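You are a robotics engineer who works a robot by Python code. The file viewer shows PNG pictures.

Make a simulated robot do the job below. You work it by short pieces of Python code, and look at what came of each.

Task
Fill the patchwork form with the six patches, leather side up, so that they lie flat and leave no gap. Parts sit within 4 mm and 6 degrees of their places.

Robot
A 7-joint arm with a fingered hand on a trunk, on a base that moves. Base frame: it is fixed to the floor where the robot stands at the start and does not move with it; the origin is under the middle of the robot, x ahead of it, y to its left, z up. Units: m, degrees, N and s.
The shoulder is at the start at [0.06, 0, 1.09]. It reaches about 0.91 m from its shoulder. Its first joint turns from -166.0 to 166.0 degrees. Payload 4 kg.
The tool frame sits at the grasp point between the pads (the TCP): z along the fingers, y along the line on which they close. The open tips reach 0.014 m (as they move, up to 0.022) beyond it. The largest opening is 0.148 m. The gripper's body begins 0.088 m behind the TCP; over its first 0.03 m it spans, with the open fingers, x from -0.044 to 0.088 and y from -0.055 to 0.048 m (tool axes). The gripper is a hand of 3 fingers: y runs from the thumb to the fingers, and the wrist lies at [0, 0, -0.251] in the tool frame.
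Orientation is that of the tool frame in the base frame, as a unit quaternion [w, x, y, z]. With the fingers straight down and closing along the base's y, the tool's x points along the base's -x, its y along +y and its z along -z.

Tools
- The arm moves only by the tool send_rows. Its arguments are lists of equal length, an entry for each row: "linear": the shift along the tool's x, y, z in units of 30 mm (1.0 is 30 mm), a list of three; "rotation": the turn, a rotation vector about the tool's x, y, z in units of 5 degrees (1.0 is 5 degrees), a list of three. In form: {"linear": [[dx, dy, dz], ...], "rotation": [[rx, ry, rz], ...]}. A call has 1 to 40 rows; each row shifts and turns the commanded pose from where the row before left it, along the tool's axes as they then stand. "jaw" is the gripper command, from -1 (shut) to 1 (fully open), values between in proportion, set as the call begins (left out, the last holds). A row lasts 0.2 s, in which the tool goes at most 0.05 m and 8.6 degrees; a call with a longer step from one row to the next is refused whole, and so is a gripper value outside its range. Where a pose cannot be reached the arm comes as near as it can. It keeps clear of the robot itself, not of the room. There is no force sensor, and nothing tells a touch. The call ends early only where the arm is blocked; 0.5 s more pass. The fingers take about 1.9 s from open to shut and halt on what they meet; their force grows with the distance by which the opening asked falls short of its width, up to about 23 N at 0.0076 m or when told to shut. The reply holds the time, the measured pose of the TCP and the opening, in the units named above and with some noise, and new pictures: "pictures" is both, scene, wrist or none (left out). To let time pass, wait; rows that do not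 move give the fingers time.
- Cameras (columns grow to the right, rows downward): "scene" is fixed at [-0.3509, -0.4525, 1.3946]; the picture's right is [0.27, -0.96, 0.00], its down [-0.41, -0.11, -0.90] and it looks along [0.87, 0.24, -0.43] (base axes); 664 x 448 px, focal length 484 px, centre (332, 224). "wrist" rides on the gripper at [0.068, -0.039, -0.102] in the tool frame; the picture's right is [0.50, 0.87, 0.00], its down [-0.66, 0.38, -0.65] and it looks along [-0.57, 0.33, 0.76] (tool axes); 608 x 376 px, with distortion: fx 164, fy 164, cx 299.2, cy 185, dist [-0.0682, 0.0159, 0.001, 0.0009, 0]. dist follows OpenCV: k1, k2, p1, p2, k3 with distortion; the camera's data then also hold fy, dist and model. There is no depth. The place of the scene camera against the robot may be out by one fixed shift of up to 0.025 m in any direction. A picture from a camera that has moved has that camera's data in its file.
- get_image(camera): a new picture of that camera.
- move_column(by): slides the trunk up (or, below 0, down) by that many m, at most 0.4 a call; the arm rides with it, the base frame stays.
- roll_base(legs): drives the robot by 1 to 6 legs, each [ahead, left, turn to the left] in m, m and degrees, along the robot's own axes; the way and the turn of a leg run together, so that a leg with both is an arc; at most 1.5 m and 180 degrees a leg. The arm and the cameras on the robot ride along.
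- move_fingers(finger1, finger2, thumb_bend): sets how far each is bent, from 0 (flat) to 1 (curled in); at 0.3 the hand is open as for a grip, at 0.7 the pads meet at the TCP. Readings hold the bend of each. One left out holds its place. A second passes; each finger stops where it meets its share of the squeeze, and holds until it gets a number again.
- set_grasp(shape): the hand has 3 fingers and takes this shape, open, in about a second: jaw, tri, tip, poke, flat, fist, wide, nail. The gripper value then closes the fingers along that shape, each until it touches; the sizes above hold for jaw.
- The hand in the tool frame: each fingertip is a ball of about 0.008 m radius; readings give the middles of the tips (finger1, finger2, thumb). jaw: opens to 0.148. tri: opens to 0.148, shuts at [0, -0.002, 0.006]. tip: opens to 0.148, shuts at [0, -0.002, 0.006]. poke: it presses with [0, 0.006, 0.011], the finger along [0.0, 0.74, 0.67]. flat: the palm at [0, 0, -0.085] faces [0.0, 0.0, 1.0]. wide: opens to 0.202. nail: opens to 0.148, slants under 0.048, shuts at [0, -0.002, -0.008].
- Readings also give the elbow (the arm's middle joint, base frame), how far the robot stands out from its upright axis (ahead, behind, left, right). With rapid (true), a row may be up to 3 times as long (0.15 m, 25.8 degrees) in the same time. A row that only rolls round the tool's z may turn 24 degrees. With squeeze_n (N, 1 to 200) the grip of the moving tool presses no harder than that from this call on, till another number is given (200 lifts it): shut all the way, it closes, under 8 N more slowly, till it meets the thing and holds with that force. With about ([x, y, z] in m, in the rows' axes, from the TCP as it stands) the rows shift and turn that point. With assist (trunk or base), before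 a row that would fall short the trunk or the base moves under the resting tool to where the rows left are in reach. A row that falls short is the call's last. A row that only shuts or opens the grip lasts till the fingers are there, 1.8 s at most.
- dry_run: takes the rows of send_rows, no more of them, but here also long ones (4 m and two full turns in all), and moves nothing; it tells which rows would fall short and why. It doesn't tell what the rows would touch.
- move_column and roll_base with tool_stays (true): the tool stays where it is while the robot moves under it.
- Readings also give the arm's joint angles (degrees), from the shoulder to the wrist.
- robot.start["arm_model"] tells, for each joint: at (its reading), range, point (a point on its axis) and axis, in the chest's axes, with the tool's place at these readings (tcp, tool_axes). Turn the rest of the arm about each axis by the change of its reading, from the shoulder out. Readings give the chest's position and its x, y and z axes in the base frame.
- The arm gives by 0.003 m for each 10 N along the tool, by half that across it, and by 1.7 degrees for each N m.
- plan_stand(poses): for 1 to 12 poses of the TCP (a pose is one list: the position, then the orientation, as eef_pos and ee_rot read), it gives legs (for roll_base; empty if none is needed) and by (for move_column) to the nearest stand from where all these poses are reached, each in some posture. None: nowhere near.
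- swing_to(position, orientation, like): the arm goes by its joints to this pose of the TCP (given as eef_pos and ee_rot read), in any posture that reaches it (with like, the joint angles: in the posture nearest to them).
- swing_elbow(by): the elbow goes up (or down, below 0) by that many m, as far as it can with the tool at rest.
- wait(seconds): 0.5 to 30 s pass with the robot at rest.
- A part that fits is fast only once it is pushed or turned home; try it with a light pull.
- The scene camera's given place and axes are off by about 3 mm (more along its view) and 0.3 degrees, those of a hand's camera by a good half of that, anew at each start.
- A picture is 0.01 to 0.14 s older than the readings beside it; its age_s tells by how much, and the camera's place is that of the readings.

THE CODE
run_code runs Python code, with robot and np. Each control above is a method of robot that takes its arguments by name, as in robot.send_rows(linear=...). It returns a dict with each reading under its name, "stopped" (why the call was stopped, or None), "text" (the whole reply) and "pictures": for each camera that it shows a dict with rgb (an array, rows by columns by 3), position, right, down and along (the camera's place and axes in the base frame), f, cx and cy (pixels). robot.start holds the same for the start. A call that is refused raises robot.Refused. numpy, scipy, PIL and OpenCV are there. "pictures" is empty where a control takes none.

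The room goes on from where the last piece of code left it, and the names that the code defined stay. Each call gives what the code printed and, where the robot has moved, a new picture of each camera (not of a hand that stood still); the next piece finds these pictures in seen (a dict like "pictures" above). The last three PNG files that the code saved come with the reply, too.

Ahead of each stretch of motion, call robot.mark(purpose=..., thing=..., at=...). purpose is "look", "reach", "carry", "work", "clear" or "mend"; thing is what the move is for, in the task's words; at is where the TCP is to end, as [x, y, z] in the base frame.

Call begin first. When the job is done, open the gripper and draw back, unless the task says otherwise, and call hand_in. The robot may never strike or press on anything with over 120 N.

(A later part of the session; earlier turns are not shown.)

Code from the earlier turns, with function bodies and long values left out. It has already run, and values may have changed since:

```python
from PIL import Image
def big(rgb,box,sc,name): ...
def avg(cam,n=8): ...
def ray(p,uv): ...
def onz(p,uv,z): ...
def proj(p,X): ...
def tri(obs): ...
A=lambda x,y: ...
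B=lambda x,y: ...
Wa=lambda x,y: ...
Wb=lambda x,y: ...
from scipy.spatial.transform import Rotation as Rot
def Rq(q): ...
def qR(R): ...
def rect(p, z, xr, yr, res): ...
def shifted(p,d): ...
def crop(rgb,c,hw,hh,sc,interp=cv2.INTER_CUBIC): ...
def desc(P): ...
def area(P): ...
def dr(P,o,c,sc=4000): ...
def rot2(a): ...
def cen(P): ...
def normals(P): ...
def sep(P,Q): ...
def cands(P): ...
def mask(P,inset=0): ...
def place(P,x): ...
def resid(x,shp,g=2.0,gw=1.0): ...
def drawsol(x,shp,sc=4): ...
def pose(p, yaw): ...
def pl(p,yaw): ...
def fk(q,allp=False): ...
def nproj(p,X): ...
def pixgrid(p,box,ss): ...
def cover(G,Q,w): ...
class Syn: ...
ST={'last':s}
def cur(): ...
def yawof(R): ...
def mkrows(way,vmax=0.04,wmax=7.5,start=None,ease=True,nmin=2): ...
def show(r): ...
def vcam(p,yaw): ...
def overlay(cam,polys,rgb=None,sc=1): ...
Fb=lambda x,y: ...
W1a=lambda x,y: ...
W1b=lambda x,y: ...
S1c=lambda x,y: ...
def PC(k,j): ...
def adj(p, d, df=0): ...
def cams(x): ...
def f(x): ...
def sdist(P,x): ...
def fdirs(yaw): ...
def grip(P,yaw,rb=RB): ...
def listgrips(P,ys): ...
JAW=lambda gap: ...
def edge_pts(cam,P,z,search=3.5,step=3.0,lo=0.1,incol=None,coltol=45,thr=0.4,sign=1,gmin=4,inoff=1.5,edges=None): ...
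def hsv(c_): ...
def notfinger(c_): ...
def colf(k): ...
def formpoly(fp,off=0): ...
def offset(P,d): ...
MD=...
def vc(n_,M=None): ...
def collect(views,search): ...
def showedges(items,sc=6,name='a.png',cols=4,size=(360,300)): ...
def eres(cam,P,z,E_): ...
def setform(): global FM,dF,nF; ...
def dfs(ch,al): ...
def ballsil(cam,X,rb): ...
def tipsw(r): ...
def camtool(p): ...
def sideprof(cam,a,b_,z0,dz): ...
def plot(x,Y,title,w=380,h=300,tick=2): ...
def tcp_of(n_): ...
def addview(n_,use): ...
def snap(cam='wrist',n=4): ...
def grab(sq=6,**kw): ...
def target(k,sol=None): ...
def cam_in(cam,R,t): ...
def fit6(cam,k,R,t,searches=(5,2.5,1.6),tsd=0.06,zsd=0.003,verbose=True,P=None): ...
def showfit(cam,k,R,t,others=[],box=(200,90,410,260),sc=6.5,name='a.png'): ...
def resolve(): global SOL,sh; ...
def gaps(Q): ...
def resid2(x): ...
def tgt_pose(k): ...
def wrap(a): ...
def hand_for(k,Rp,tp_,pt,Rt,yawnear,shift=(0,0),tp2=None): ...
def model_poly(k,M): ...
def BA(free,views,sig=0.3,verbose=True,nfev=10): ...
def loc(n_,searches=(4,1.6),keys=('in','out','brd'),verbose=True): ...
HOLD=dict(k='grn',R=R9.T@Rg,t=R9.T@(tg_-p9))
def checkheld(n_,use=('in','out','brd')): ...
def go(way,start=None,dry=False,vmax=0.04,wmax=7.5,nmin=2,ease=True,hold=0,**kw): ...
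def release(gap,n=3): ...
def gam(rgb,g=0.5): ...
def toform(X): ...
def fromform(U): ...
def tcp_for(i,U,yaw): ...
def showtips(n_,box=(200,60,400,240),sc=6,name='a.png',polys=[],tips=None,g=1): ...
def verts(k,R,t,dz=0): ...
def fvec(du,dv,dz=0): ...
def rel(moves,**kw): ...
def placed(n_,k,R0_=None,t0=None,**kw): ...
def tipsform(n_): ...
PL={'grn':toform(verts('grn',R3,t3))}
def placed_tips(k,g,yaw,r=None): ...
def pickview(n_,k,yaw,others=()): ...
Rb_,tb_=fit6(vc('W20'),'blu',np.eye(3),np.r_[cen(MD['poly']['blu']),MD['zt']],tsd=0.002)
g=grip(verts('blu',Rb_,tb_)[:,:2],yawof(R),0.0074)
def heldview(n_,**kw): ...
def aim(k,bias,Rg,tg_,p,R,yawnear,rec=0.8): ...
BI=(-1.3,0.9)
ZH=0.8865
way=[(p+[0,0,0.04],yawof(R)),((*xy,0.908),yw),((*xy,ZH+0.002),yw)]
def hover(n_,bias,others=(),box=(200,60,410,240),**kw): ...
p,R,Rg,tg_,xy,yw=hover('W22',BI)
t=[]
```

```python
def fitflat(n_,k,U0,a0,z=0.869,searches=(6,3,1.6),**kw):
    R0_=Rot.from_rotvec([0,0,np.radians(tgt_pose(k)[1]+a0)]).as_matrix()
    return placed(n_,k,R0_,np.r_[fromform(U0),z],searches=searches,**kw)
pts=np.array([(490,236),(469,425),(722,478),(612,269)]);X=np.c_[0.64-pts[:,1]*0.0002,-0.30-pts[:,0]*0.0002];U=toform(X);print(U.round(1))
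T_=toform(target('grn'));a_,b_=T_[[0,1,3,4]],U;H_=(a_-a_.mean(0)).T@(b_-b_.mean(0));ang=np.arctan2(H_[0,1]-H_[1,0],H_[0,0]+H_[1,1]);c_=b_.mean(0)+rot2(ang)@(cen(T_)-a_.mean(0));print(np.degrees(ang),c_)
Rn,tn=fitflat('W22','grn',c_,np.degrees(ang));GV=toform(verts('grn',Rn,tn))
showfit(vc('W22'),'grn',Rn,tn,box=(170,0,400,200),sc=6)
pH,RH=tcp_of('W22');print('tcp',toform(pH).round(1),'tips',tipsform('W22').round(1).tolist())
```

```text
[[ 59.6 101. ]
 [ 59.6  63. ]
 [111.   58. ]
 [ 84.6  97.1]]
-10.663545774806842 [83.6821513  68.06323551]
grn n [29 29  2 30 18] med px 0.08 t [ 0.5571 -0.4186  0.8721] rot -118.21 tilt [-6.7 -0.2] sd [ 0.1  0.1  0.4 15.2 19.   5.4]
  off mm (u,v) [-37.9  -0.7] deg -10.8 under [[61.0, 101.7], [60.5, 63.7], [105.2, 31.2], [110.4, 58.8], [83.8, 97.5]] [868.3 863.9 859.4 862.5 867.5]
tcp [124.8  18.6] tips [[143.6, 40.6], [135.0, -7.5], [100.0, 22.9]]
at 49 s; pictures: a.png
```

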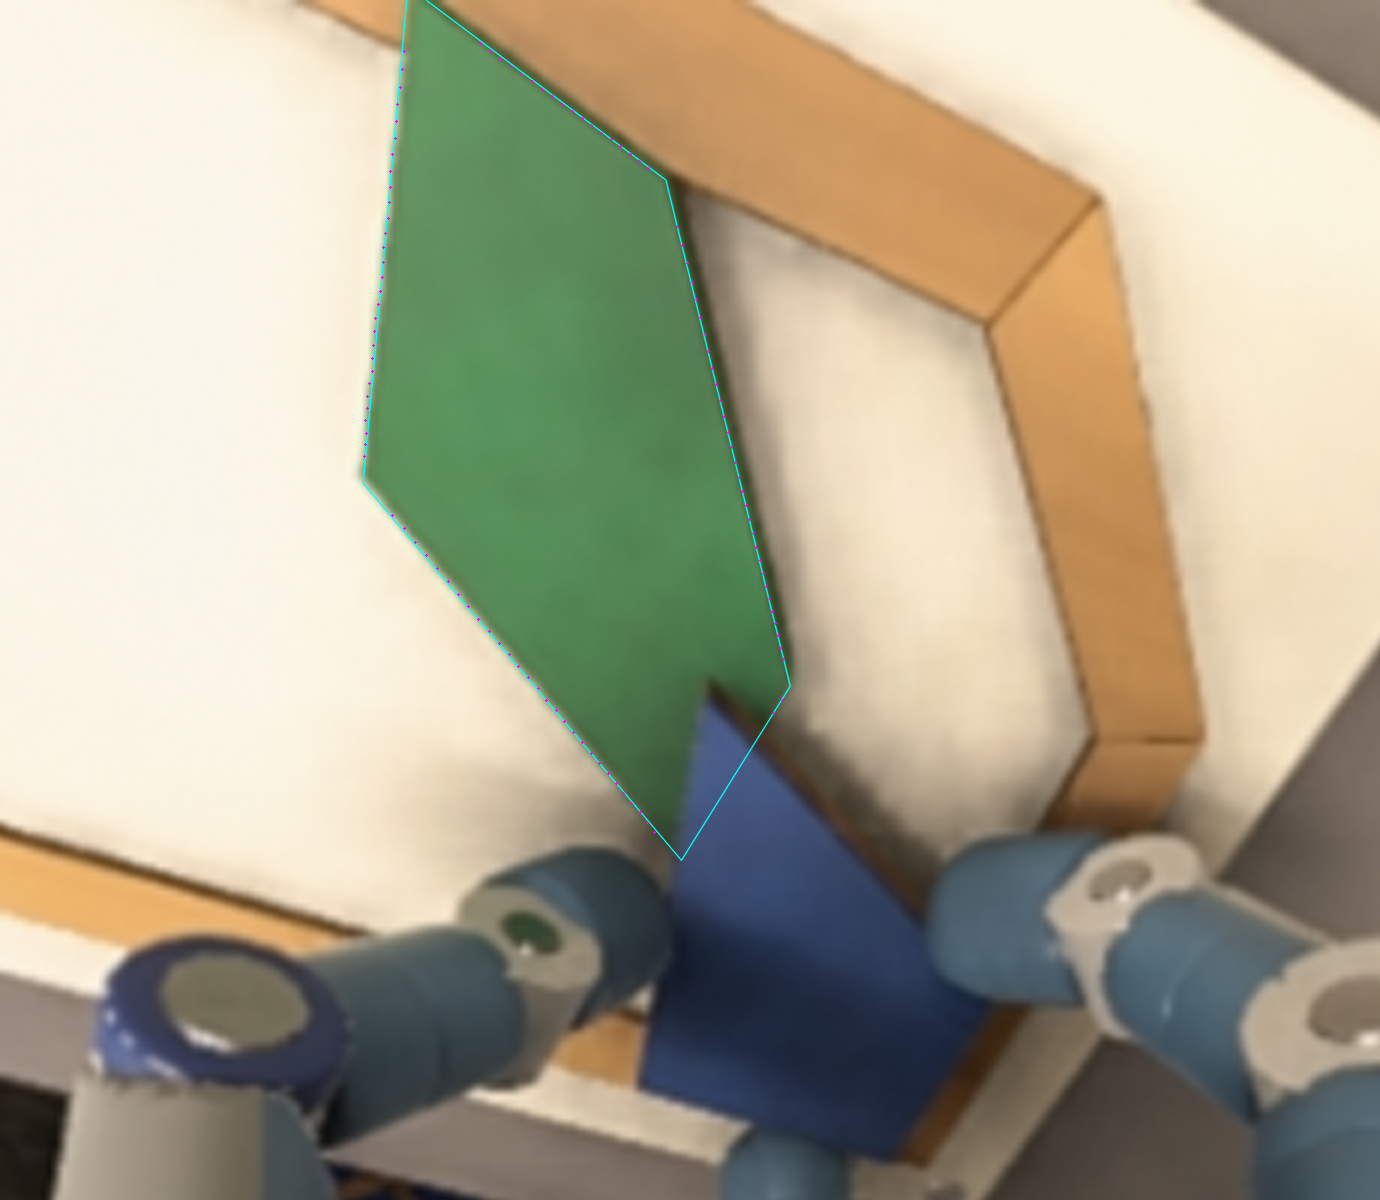

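```python
def heldform(p,yaw,dz=-0.008):
    R=pose((0,0,0),yaw)[1];return toform(verts(HOLD['k'],R@HOLD['R'],np.asarray(p)+R@HOLD['t'],dz))
Q=heldform(pH,yawof(RH));e_=Q[2]-Q[1];T_=toform(target('grn'));e2=T_[0]-T_[1]
yp=yawof(RH)+np.degrees(np.arctan2(e2[1],e2[0])-np.arctan2(e_[1],e_[0]));Q=heldform(pH,yp)-toform(pH);print(yp,Q.round(1).tolist())
e2/=np.linalg.norm(e2);nn=np.array([e2[1],-e2[0]])
mid0=GV[1]+e2*11-nn*4          # pusher's middle at the start
U0=mid0-(Q[1]+Q[2])/2;U1=U0+np.array([21,-4.5]);zz=0.8822
print(U0,U1,(Q+U0).round(1).tolist())
way=[((*pH[:2],0.903),yawof(RH)),((*fromform(U0),0.903),yp),((*fromform(U0),zz),yp)]
go(way,start=(pH,RH),dry=True)
robot.mark(purpose="mend",thing="green patch",at=[*map(float,fromform(U1)),zz])
r=go(way,start=(pH,RH),vmax=0.018,hold=1)
addview('W23',['in','out','brd']);loc('W23');p,R=tcp_of('W23')
Rg,tg_=fit6(vc('W23'),'blu',R@HOLD['R'],p+R@HOLD['t'],searches=(4,1.6));print('blue',toform(verts('blu',Rg,tg_,-.008)).round(1).tolist(),verts('blu',Rg,tg_,-.008)[:,2].round(4),'tcp',toform(p).round(1))
Rn,tn=placed('W23','grn',Rn,tn);showfit(vc('W23'),'grn',Rn,tn,box=(200,60,480,250),sc=5)
```

```text
-94.05616865719423 [[-11.7, -22.1], [28.5, -14.7], [22.8, 17.5], [-30.9, 31.4]]
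[29.08080012 71.45234418] [50.08080012 66.95234418] [[17.4, 49.4], [57.6, 56.8], [51.8, 88.9], [-1.8, 102.9]]
6 every row is in reach
fingertips at the last pose, as now bent (base frame): [[0.592, -0.38, 0.878], [0.544, -0.376, 0.877], [0.57, -0.338, 0.878]]
t 51.6 stopped None pos [ 0.5683 -0.3645  0.8831] yaw -93.67 tilt [0.01 0.23] gap 0.0406 bend [0.59, 0.59, 0.6] 
  q [-80.6, 39.5, -50.3, 131.3, 58.1, 35.6, 48.7] elbow [0.3999, -0.2451, 1.3878] base [0.1779, -0.3785, -30.5] chest [0.179, -0.375, 1.14]
  err mm [ 1.6 -0.1  0.9] 11 rows [[0.0243, 0.015, 0.0048], [-0.024, 0.0156, 0.0055], [0.0001, -0.0252, 0.0065]]
W23 dv [-0.3  0.5  2.5  1.5 -0.8  0.9] cost 16.1 n 186 tcp [ 0.5673 -0.3656  0.8825] yaw -93.84
blu n [11 13 22 21] med px 0.11 t [ 0.571  -0.3663  0.8746] rot 16.31 tilt [-0.   0.3] sd [ 0.3  0.1  0.6 13.  11.   3.5]
blue [[19.1, 49.9], [59.2, 57.9], [53.0, 90.0], [-0.9, 103.1]] [0.8665 0.8668 0.8667 0.8664] tcp [30.1 72.2]
grn n [14 14  9 15  0] med px 0.03 t [ 0.5576 -0.4184  0.8719] rot -117.64 tilt [-4.3  0.5] sd [ 0.7  0.6  0.7 19.3 16.2  5.9]
  off mm (u,v) [-38.2  -0.2] deg -10.2 under [[60.5, 101.7], [60.4, 63.5], [105.6, 31.4], [110.3, 59.2], [83.2, 97.7]] [866.4 863.5 861.1 863.2 866.1]
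at 52 s; pictures: scene, wrist, a.png
```

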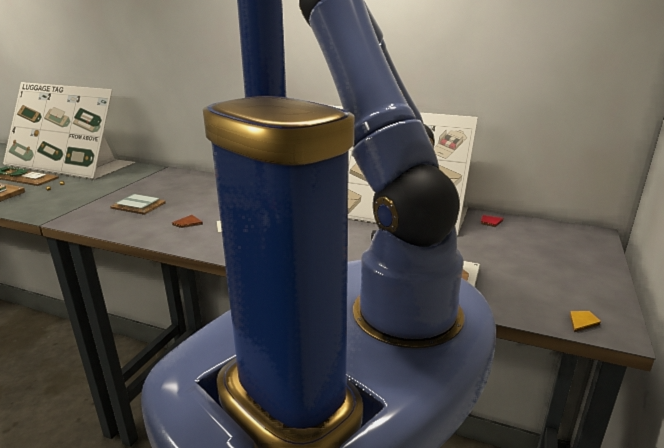

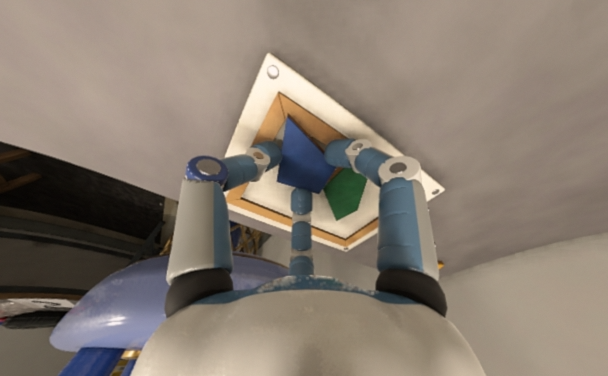

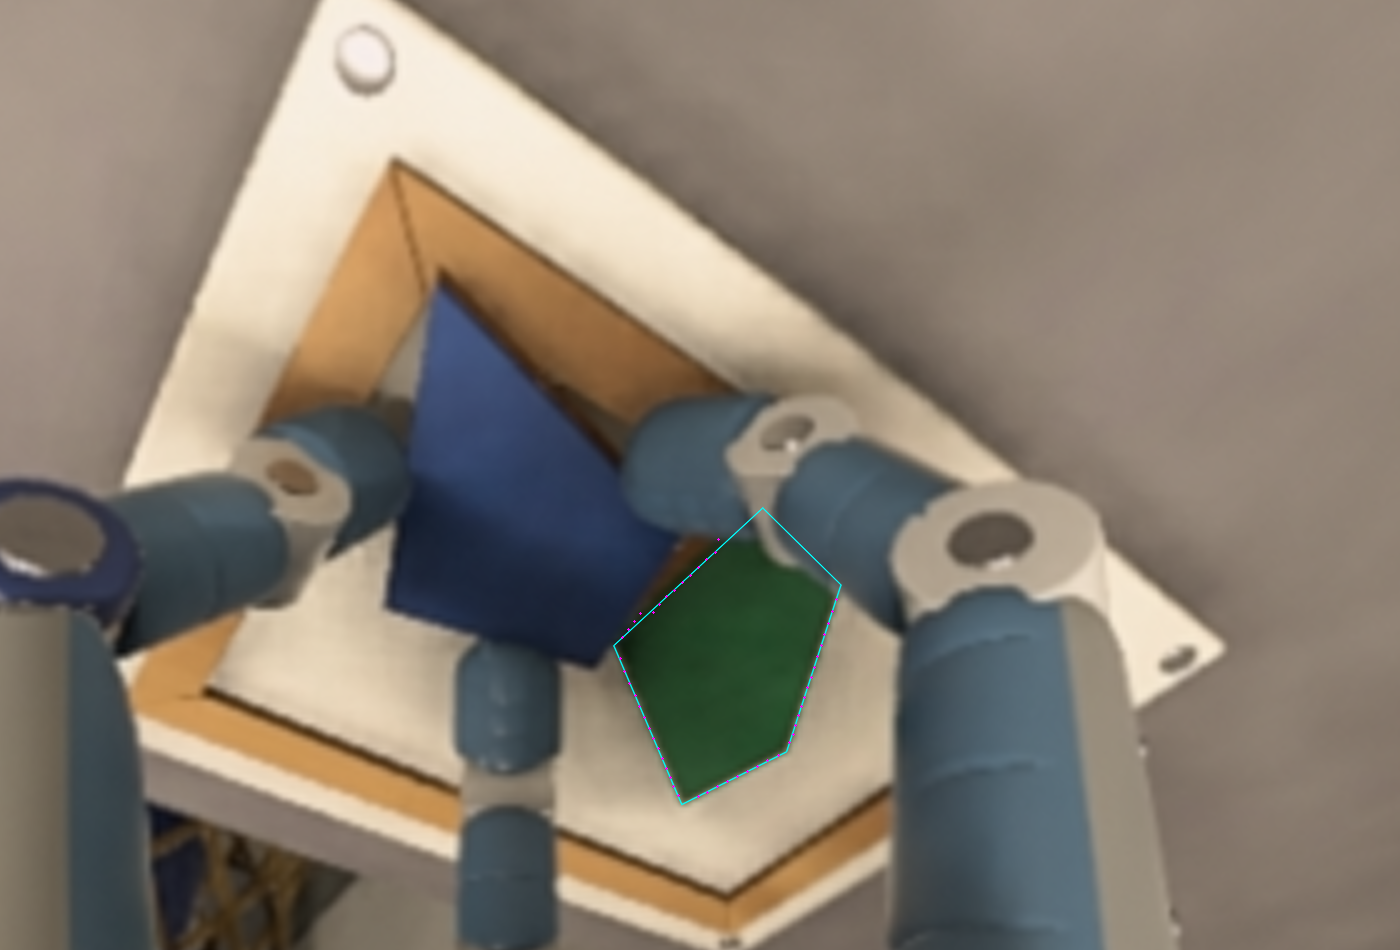

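```python
r=rel([(21,-5.5,0.2)],vmax=0.006,hold=1)
addview('W24',['in','out','brd']);loc('W24');p,R=tcp_of('W24')
Rg,tg_=fit6(vc('W24'),'blu',R@HOLD['R'],p+R@HOLD['t'],searches=(4,1.6));print('blue',toform(verts('blu',Rg,tg_,-.008)).round(1).tolist(),verts('blu',Rg,tg_,-.008)[:,2].round(4),'tcp',toform(p).round(1))
Rn,tn=fitflat('W24','grn',(104.5,67),0,z=0.870);showfit(vc('W24'),'grn',Rn,tn,box=(200,60,480,250),sc=5)
```

```text
t 53.0 stopped None pos [ 0.5614 -0.3814  0.8824] yaw -93.67 tilt [0.12 0.23] gap 0.0406 bend [0.59, 0.59, 0.6] 
  q [-77.8, 38.4, -50.0, 133.1, 58.6, 34.3, 44.8] elbow [0.4059, -0.2577, 1.3872] base [0.1779, -0.3785, -30.5] chest [0.1791, -0.3751, 1.14]
  err mm [2.4 3.3 0. ] 7 rows [[0.0243, 0.015, 0.0048], [-0.024, 0.0156, 0.0055], [0.0001, -0.0252, 0.0065]]
W24 dv [ 1.5 -1.2  0.   3.2 -1.1  1.2] cost 23.1 n 235 tcp [ 0.5599 -0.3837  0.8825] yaw -93.75
blu n [11 13 22 21] med px 0.08 t [ 0.5636 -0.3844  0.875 ] rot 16.22 tilt [-0.6  0.7] sd [ 0.3  0.1  0.6 15.5 11.3  3.3]
blue [[38.0, 44.7], [78.0, 52.6], [71.9, 84.7], [18.0, 97.9]] [0.8666 0.8671 0.8674 0.8671] tcp [49.  66.7]
grn n [10 16  9 11  0] med px 0.09 t [ 0.5587 -0.4341  0.872 ] rot -107.02 tilt [-2.4 -2.2] sd [ 0.7  0.6  0.7 17.3 25.2  5.6]
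  off mm (u,v) [-22.6   2.5] deg 0.4 under [[70.1, 99.4], [77.0, 61.8], [127.3, 38.5], [126.9, 66.8], [93.2, 99.7]] [866.3 864.6 861.5 862.6 865.3]
at 53 s; pictures: scene, wrist, a.png
```

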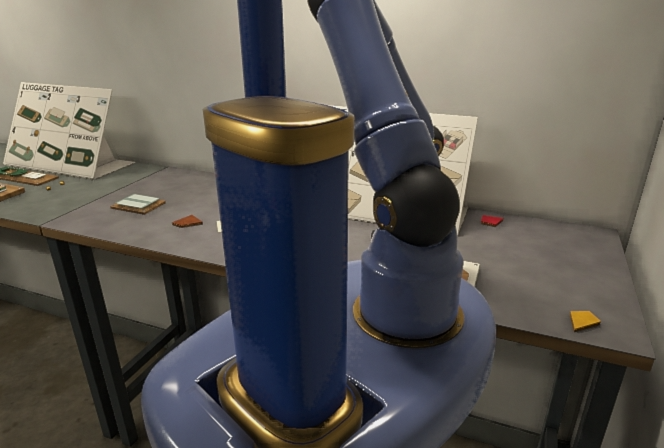

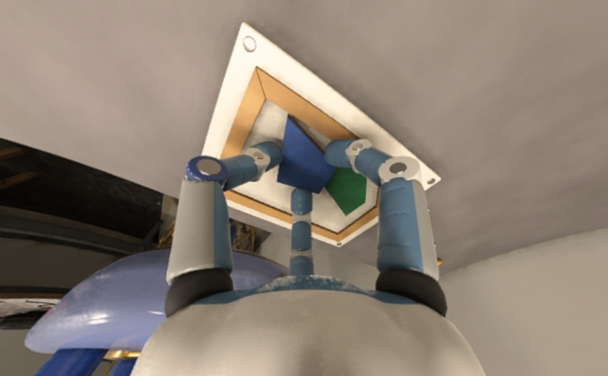

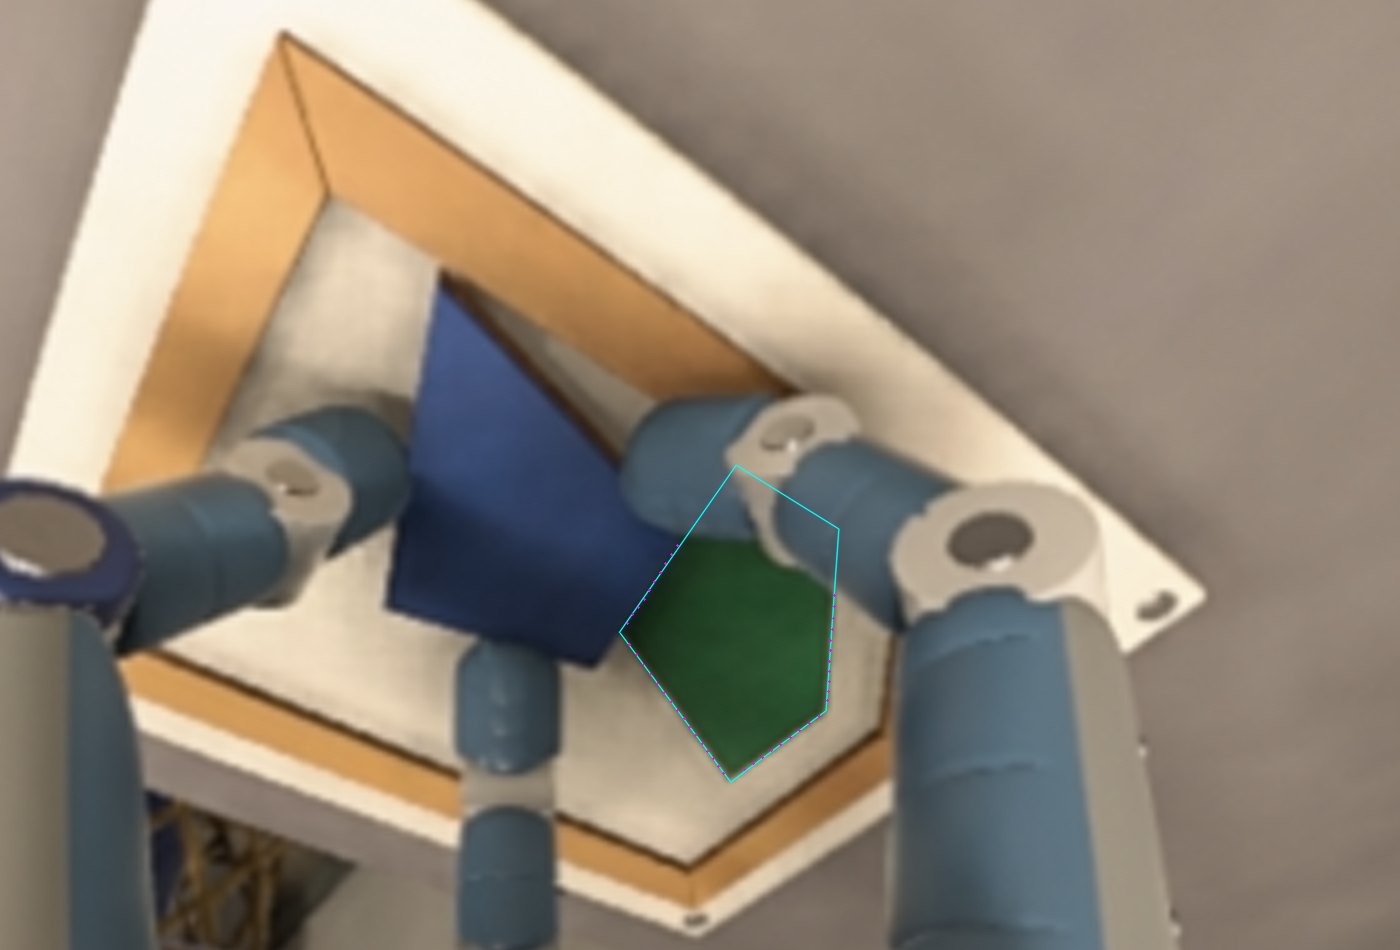

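```python
r=rel([(15.5,-6.0,0)],vmax=0.005,hold=1)
addview('W25',['in','out','brd']);loc('W25');p,R=tcp_of('W25')
Rg,tg_=fit6(vc('W25'),'blu',R@HOLD['R'],p+R@HOLD['t'],searches=(4,1.6));print('blue',toform(verts('blu',Rg,tg_,-.008)).round(1).tolist(),verts('blu',Rg,tg_,-.008)[:,2].round(4),'tcp',toform(p).round(1))
Rn,tn=fitflat('W25','grn',(114,69.5),0,z=0.870);showfit(vc('W25'),'grn',Rn,tn,box=(200,60,480,250),sc=5)
```

```text
t 54.6 stopped None pos [ 0.5533 -0.3991  0.883 ] yaw -93.67 tilt [0.12 0.23] gap 0.0407 bend [0.59, 0.59, 0.6] 
  q [-75.2, 37.4, -50.0, 134.6, 58.6, 33.4, 41.5] elbow [0.4093, -0.2687, 1.3938] base [0.1779, -0.3785, -30.5] chest [0.179, -0.3752, 1.14]
  err mm [2.  0.4 0.6] 7 rows [[0.0243, 0.015, 0.0048], [-0.0235, 0.0137, 0.0046], [0.0001, -0.0252, 0.0065]]
W25 dv [-0.  -1.2  1.2  3.1 -2.6  0.9] cost 24.7 n 261 tcp [ 0.5527 -0.3997  0.8827] yaw -93.81
blu n [11 13 22 21] med px 0.07 t [ 0.5566 -0.4002  0.8758] rot 15.18 tilt [-0.8  0.1] sd [ 0.3  0.1  0.5 12.9 10.2  3.3]
blue [[53.8, 39.7], [94.1, 46.9], [88.5, 79.0], [34.9, 93.3]] [0.8674 0.8675 0.868  0.8681] tcp [65.7 61.4]
grn n [ 7 16  5  5  0] med px 0.02 t [ 0.5575 -0.4497  0.8719] rot -107.30 tilt [-2.6 -2.7] sd [ 1.1  1.   1.2 28.4 32.2  6.1]
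  off mm (u,v) [-7.   3.1] deg 0.1 under [[85.8, 100.1], [92.5, 62.5], [142.6, 39.0], [142.4, 67.2], [108.8, 100.3]] [866.6 864.7 861.1 862.3 865.4]
at 55 s; pictures: scene, wrist, a.png
```

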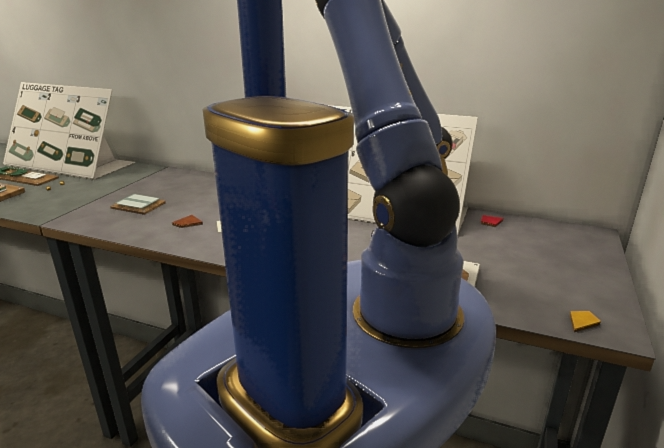

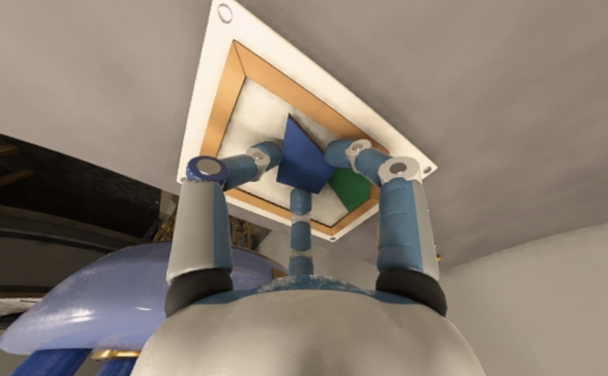

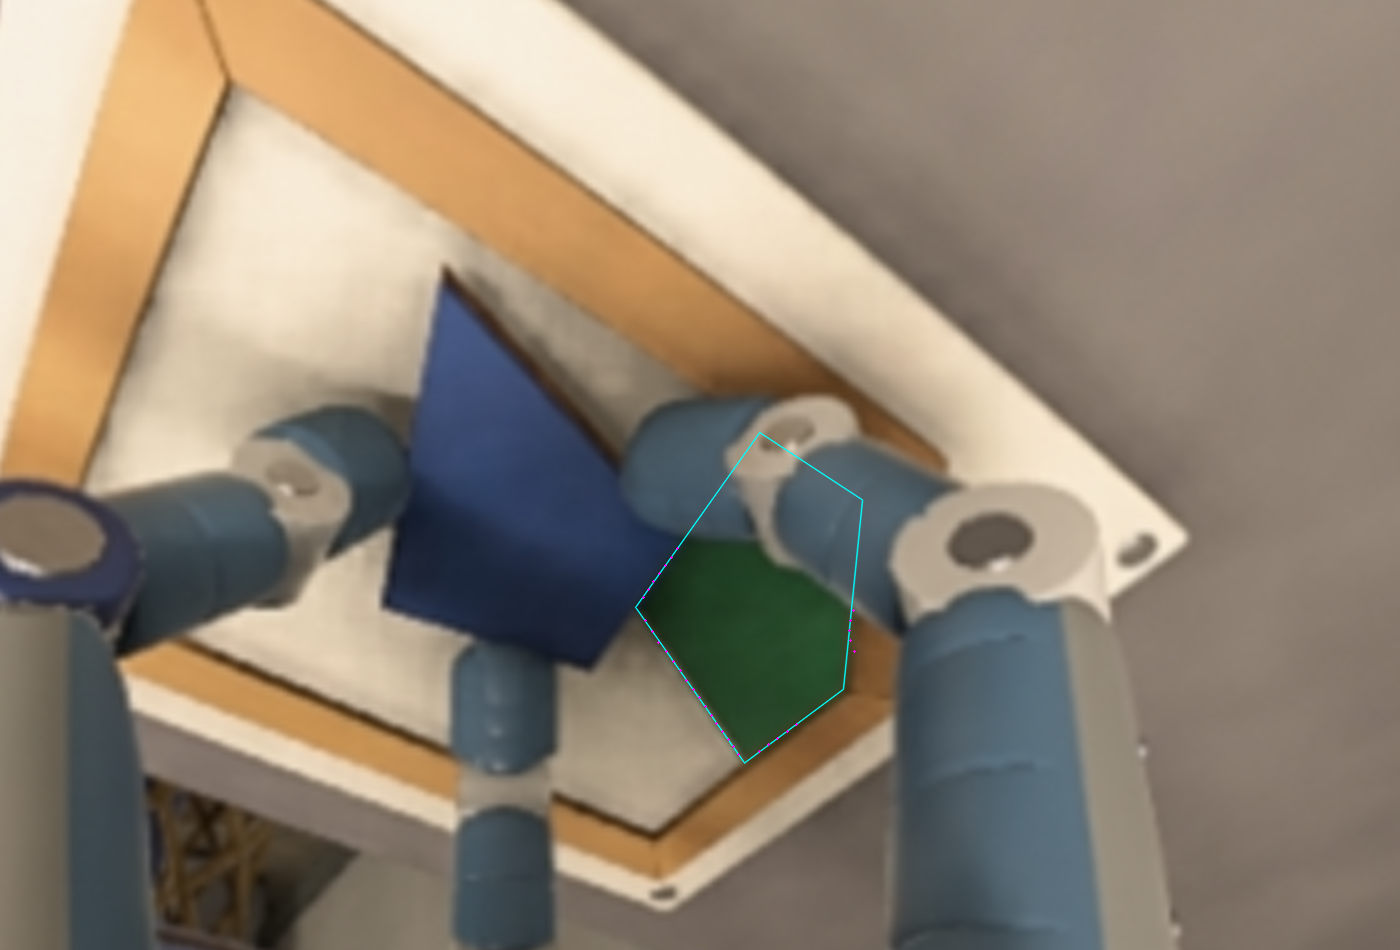

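```python
HOLD['R'],HOLD['t']=R.T@Rg,R.T@(tg_-p);TP=np.array(ST['last']['fingertips'])
GV=toform(verts('grn',Rn,tn))+[0.3,-0.45];y0=yawof(R);U0=toform(p)
def tipoff(i,yaw): return toform(np.r_[MD['fp'][:2],0]+pose((0,0,0),yaw)[1]@TP[i])
def clear(U,yaw,G):
    Q=heldform(np.r_[fromform(U),0],yaw);return round(sep(Q,G),1),[round(sdist(G,U+tipoff(i,yaw))[0]-7.5,1) for i in range(3)]
d=np.array([np.cos(np.radians(-50)),np.sin(np.radians(-50))]);y1=y0-40
f0=U0+tipoff(0,y0);f1=GV[0]-d*10.5;print(f0,f1)
path=[(f0+[-2.5,0.5],y0),(f0*0.5+f1*0.5+[-2.5,0],y0-20),(f1,y1),(GV[0]-d*3.0,y1)]
for fp_,y in path:print(clear(fp_-tipoff(0,y),y,GV),(fp_-tipoff(0,y)).round(1))
way=[((*fromform(fp_-tipoff(0,y)),p[2]),y) for fp_,y in path]
r=go(way[:3],start=(p,R),vmax=0.012,hold=1)
addview('W26',['in','out','brd']);loc('W26');p,R=tcp_of('W26')
Rn,tn=placed('W26','grn',Rn,tn);print(tipsform('W26').round(1));showtips('W26',box=(200,60,440,250),polys=[(verts('grn',Rn,tn)[:,:2],tn[2],(0,255,255))],g=0.7)
```

```text
[79.59038559 86.30193919] [ 79.71586112 107.37874914]
(np.float64(3.9), [np.float64(3.9), np.float64(19.9), np.float64(47.0)]) [63.2 61.9]
(np.float64(5.5), [np.float64(2.1), np.float64(25.7), np.float64(48.9)]) [55.5 78.2]
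(np.float64(5.1), [np.float64(3.0), np.float64(33.9), np.float64(47.5)]) [53.  97.2]
(np.float64(1.3), [np.float64(-4.5), np.float64(30.2), np.float64(41.6)]) [57.8 91.5]
t 56.5 stopped None pos [ 0.5911 -0.3902  0.8849] yaw -133.54 tilt [-0.15 -0.68] gap 0.0413 bend [0.59, 0.59, 0.6] 
  q [-81.2, 46.6, -57.7, 126.9, 62.0, 43.3, 83.2] elbow [0.4157, -0.2268, 1.3572] base [0.1779, -0.3785, -30.5] chest [0.179, -0.3749, 1.1395]
  err mm [1.3 0.8 2.2] 9 rows [[0.0243, 0.015, 0.0048], [-0.0244, 0.0138, 0.0049], [0.0001, -0.0252, 0.0065]]
W26 dv [ 0.1 -1.3  0.6 -0.   0.1 -2. ] cost 9.5 n 167 tcp [ 0.5897 -0.3907  0.8842] yaw -133.54
grn n [ 9 14  0  0  0] med px 0.03 t [ 0.5595 -0.4487  0.8717] rot -109.56 tilt [-3.3 -3. ] sd [ 3.   0.6  2.9 43.4 46.4 15.2]
  off mm (u,v) [-8.2  4.9] deg -2.2 under [[85.6, 103.1], [90.9, 65.2], [140.0, 39.8], [140.9, 68.0], [108.7, 102.4]] [866.9 864.6 860.4 861.8 865.5]
[[ 79.4 107.4]
 [ 48.9  69.3]
 [ 32.7 112.4]]
at 57 s; pictures: scene, wrist, a.png
```

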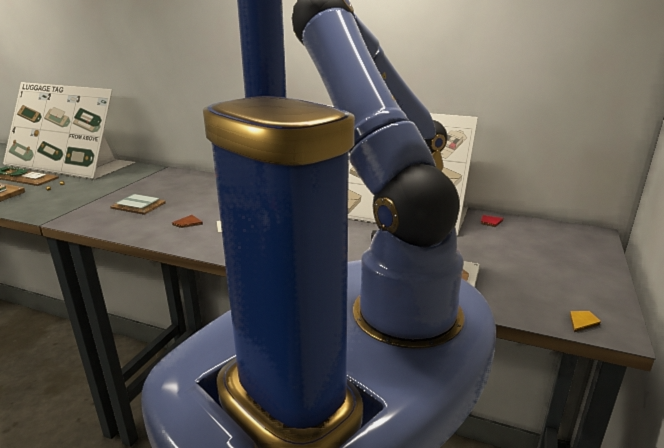

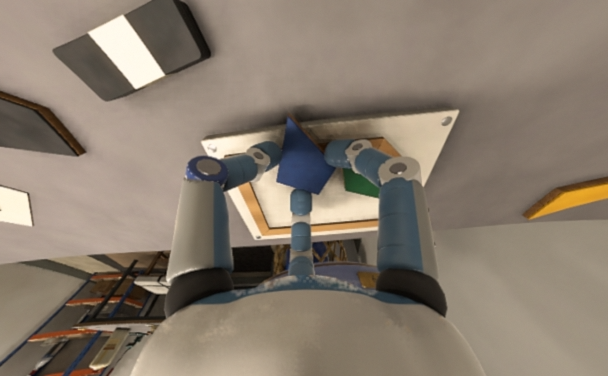

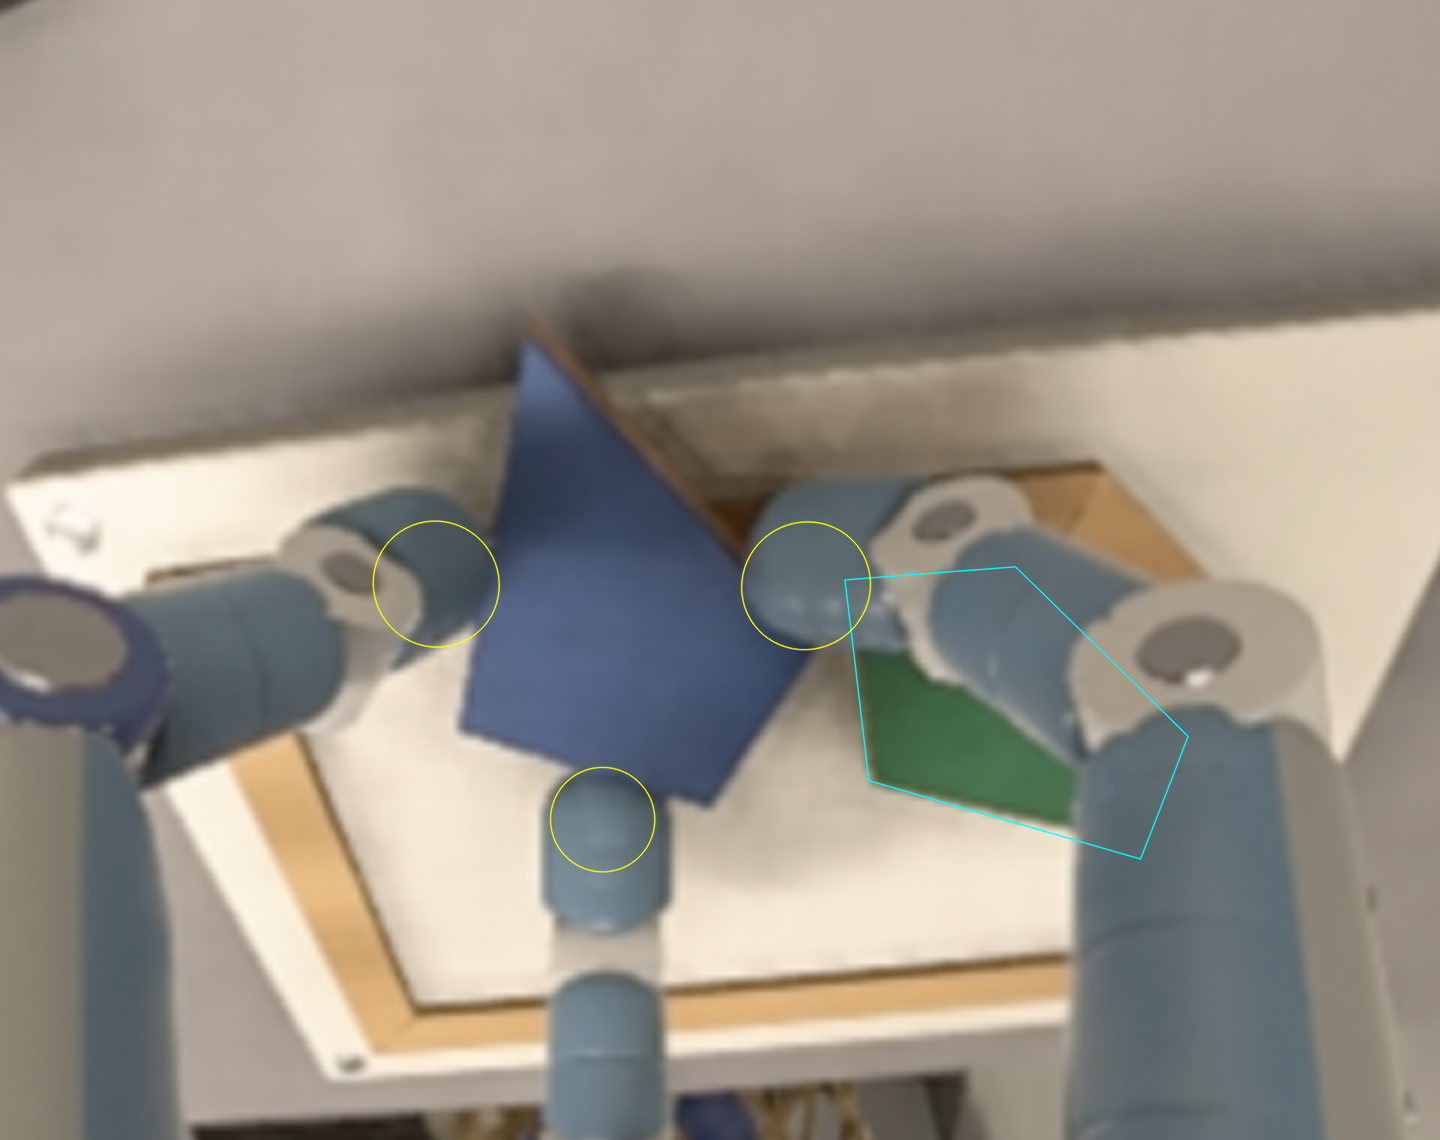

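```python
r=rel([(4.0,-7.0,0)],vmax=0.003,hold=1)
addview('W27',['in','out','brd']);loc('W27');p,R=tcp_of('W27')
Rn,tn=fitflat('W27','grn',(118,68.5),0,z=0.869,tsd=0.005,zsd=0.0003);print(tipsform('W27').round(1));showtips('W27',box=(200,60,440,250),polys=[(verts('grn',Rn,tn)[:,:2],tn[2],(0,255,255))],g=0.7)
Rg,tg_=fit6(vc('W27'),'blu',R@HOLD['R'],p+R@HOLD['t'],searches=(4,1.6));print('blue',toform(verts('blu',Rg,tg_,-.008)).round(1).tolist(),verts('blu',Rg,tg_,-.008)[:,2].round(4),'tcp',toform(p).round(1))
```

```text
t 57.9 stopped None pos [ 0.5828 -0.3929  0.8834] yaw -133.43 tilt [-0.15 -0.68] gap 0.0413 bend [0.59, 0.59, 0.6] 
  q [-81.1, 45.8, -57.4, 128.6, 62.7, 42.1, 81.7] elbow [0.4166, -0.2304, 1.3621] base [0.1779, -0.3785, -30.5] chest [0.1791, -0.3751, 1.1395]
  err mm [0.4 1.4 0.7] 6 rows [[0.0243, 0.015, 0.0048], [-0.0244, 0.0138, 0.0049], [0.0001, -0.0252, 0.0065]]
W27 dv [-0.2 -0.1  0.5  1.8 -0.8  0.1] cost 8.2 n 182 tcp [ 0.5815 -0.3935  0.8827] yaw -133.60
grn n [ 9 14  0  0  0] med px 0.08 t [ 0.5539 -0.4501  0.869 ] rot -106.14 tilt [-0. -0.] sd [ 0.4  0.2  0.3  5.   5.  11.4]
  off mm (u,v) [-6.2 -0.5] deg 1.3 under [[86.2, 95.7], [93.8, 58.1], [144.5, 35.6], [143.7, 63.9], [109.4, 96.3]] [861. 861. 861. 861. 861.]
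[[ 83.1  99.6]
 [ 52.6  61.6]
 [ 36.5 104.7]]
blu n [12 13 22 21] med px 0.10 t [ 0.5845 -0.3968  0.8761] rot -24.55 tilt [ 1.1 -0.1] sd [ 0.3  0.1  0.5  8.  14.4  3.7]
blue [[33.7, 80.3], [69.3, 60.1], [85.5, 88.4], [53.3, 133.6]] [0.8683 0.8687 0.8681 0.8672] tcp [56.4 89.3]
at 58 s; pictures: scene, wrist, a.png
```

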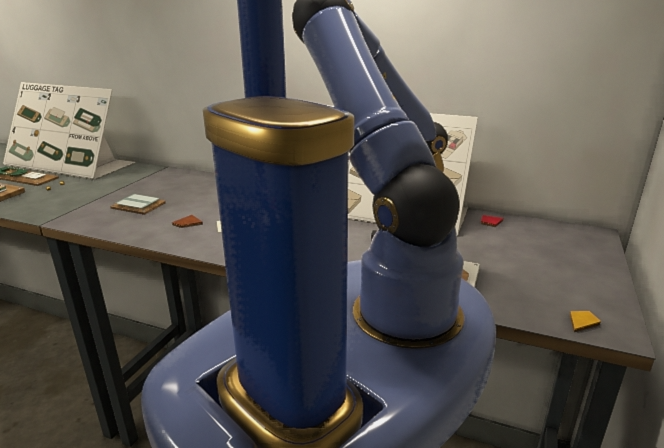

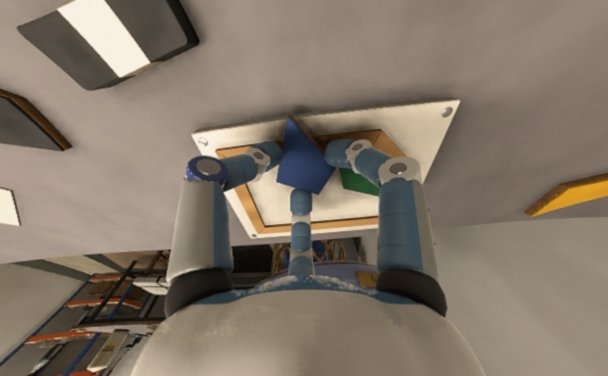

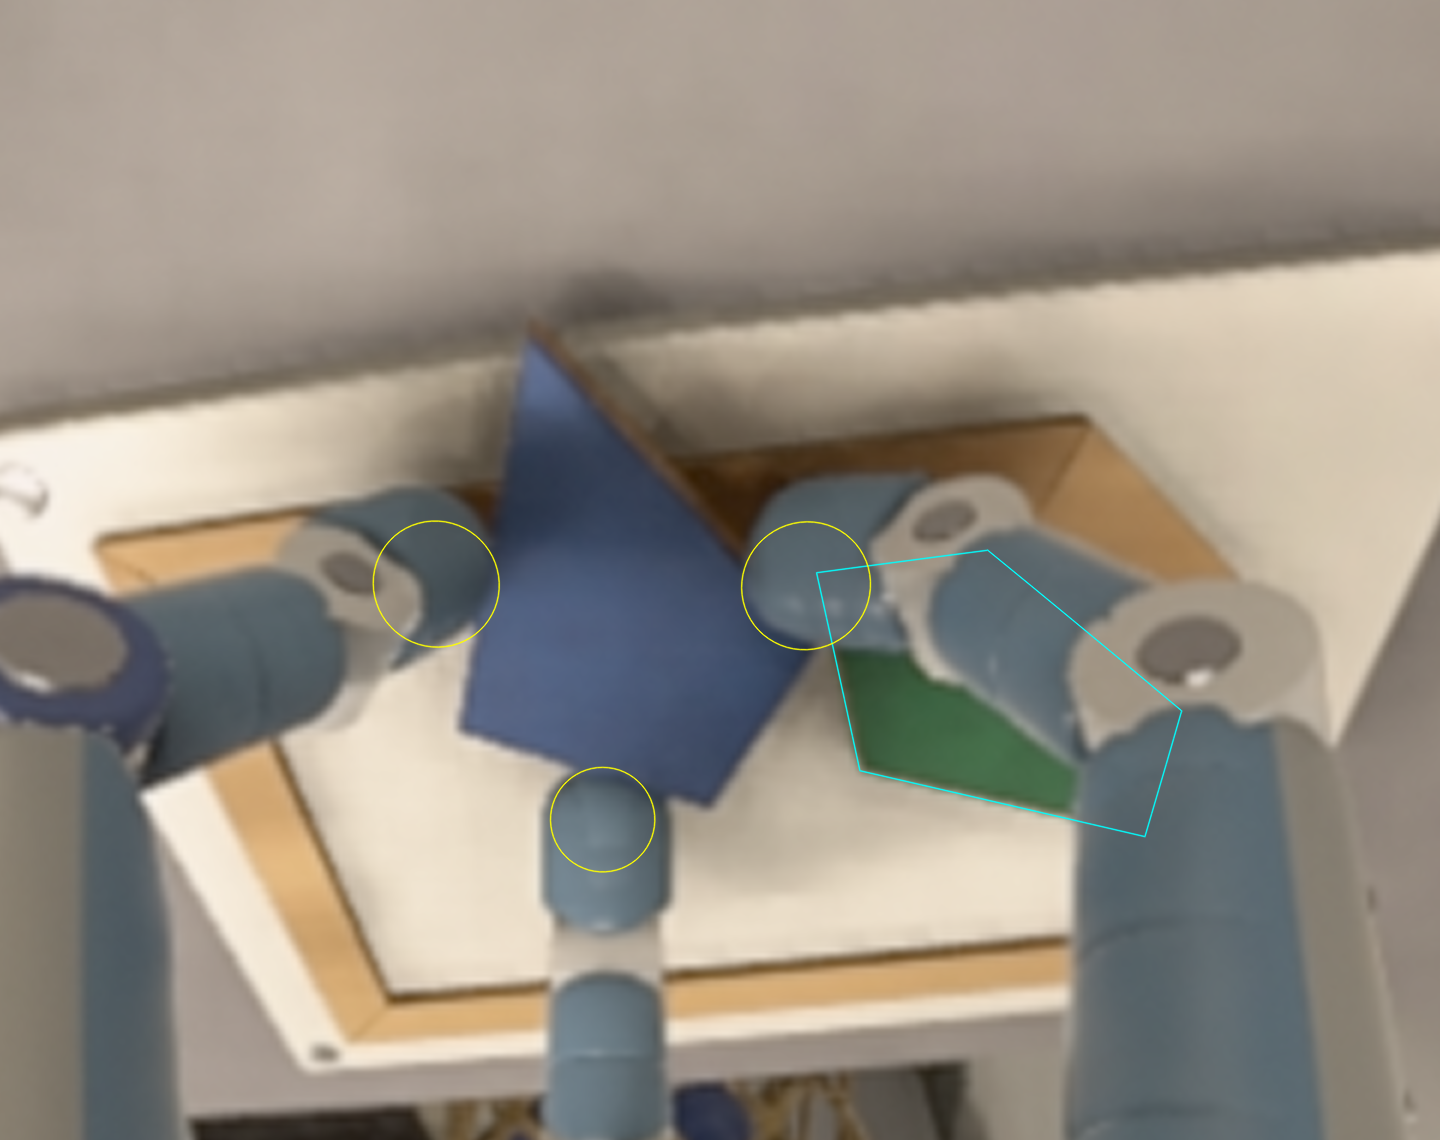

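```python
HOLD['R'],HOLD['t']=R.T@Rg,R.T@(tg_-p);TP=np.array(ST['last']['fingertips'])
GV=toform(verts('grn',Rn,tn));y0=yawof(R);U0=toform(p)
Q=heldform(p,y0);e_=Q[2]-Q[1];yp=y0+np.degrees(np.arctan2(e2[1],e2[0])-np.arctan2(e_[1],e_[0]));Q=heldform(p,yp)-U0
U1=GV[1]+e2*6-nn*3-(Q[1]+Q[2])/2;print(yp,U1,(Q+U1).round(1).tolist())
f0=U0+tipoff(0,y0);f1=U1+tipoff(0,yp)
path=[(f0+[-7,2],y0,p[2]),(f0*0.5+f1*0.5+[-6,0],(y0+yp)/2,p[2]),(f1+[-2,2],yp,p[2]-0.001),(f1,yp,0.8806)]
for fp_,y,z in path:print(clear(fp_-tipoff(0,y),y,GV),(fp_-tipoff(0,y)).round(1))
r=go([((*fromform(fp_-tipoff(0,y)),z),y) for fp_,y,z in path],start=(p,R),vmax=0.012,hold=1)
addview('W28',['in','out','brd']);loc('W28');p,R=tcp_of('W28')
Rg,tg_=fit6(vc('W28'),'blu',R@HOLD['R'],p+R@HOLD['t'],searches=(4,1.6));print('blue',toform(verts('blu',Rg,tg_,-.008)).round(1).tolist(),verts('blu',Rg,tg_,-.008)[:,2].round(4),'tcp',toform(p).round(1))
Rn,tn=placed('W28','grn',Rn,tn);Rn,tn=fitflat('W28','grn',toform(tn),0,z=0.869,tsd=0.003,zsd=0.0003);showfit(vc('W28'),'grn',Rn,tn,box=(200,60,480,250),sc=5)
```

```text
-93.58062508844668 [64.149564   61.66522365] [[52.5, 40.0], [92.7, 47.5], [86.9, 79.6], [33.2, 93.5]]
(np.float64(8.8), [np.float64(4.3), np.float64(38.8), np.float64(50.4)]) [49.4 91.3]
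(np.float64(8.1), [np.float64(4.5), np.float64(29.2), np.float64(51.4)]) [53.  74.4]
(np.float64(4.1), [np.float64(3.9), np.float64(17.2), np.float64(47.4)]) [62.1 63.7]
(np.float64(2.5), [np.float64(2.4), np.float64(17.5), np.float64(45.8)]) [64.1 61.7]
t 59.8 stopped None pos [ 0.555  -0.3989  0.8799] yaw -93.90 tilt [-0.11  0.23] gap 0.0412 bend [0.59, 0.59, 0.6] 
  q [-74.9, 38.0, -49.5, 134.0, 58.6, 33.5, 42.0] elbow [0.4115, -0.2673, 1.3926] base [0.1779, -0.3785, -30.5] chest [0.179, -0.3751, 1.1403]
  err mm [ 1.8 -0.7 -0.7] 9 rows [[0.0243, 0.015, 0.0048], [-0.025, 0.0153, 0.005], [0.0001, -0.0252, 0.0065]]
W28 dv [-1.1 -0.7  0.2  2.9 -0.9 -0.5] cost 17.9 n 255 tcp [ 0.5549 -0.3986  0.8811] yaw -93.90
blu n [11 13 22 21] med px 0.10 t [ 0.5586 -0.3995  0.8741] rot 15.30 tilt [-0.2  0.3] sd [ 0.3  0.1  0.5 13.2 10.3  3.4]
blue [[53.0, 41.4], [93.2, 48.7], [87.5, 80.9], [33.9, 95.0]] [0.866  0.8662 0.8663 0.8661] tcp [64.4 63.4]
grn n [10 16  9 11  0] med px 0.02 t [ 0.5537 -0.4506  0.87  ] rot -105.51 tilt [-2.5  1.6] sd [ 0.5  0.5  0.6 15.4 22.8  5.6]
  off mm (u,v) [-5.7 -0.6] deg 1.9 under [[86.7, 95.6], [94.7, 58.2], [145.7, 36.2], [144.5, 64.4], [109.8, 96.4]] [862.7 861.1 861.2 862.5 863.2]
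grn n [ 9 15  9 11  0] med px 0.10 t [ 0.5538 -0.4508  0.8693] rot -105.45 tilt [0.  0.1] sd [0.3 0.2 0.3 2.8 2.9 5.9]
  off mm (u,v) [-5.5 -0.5] deg 2.0 under [[86.7, 95.3], [94.8, 57.8], [145.7, 35.9], [144.5, 64.2], [109.8, 96.2]] [861.3 861.3 861.4 861.4 861.3]
at 60 s; pictures: scene, wrist, a.png
```

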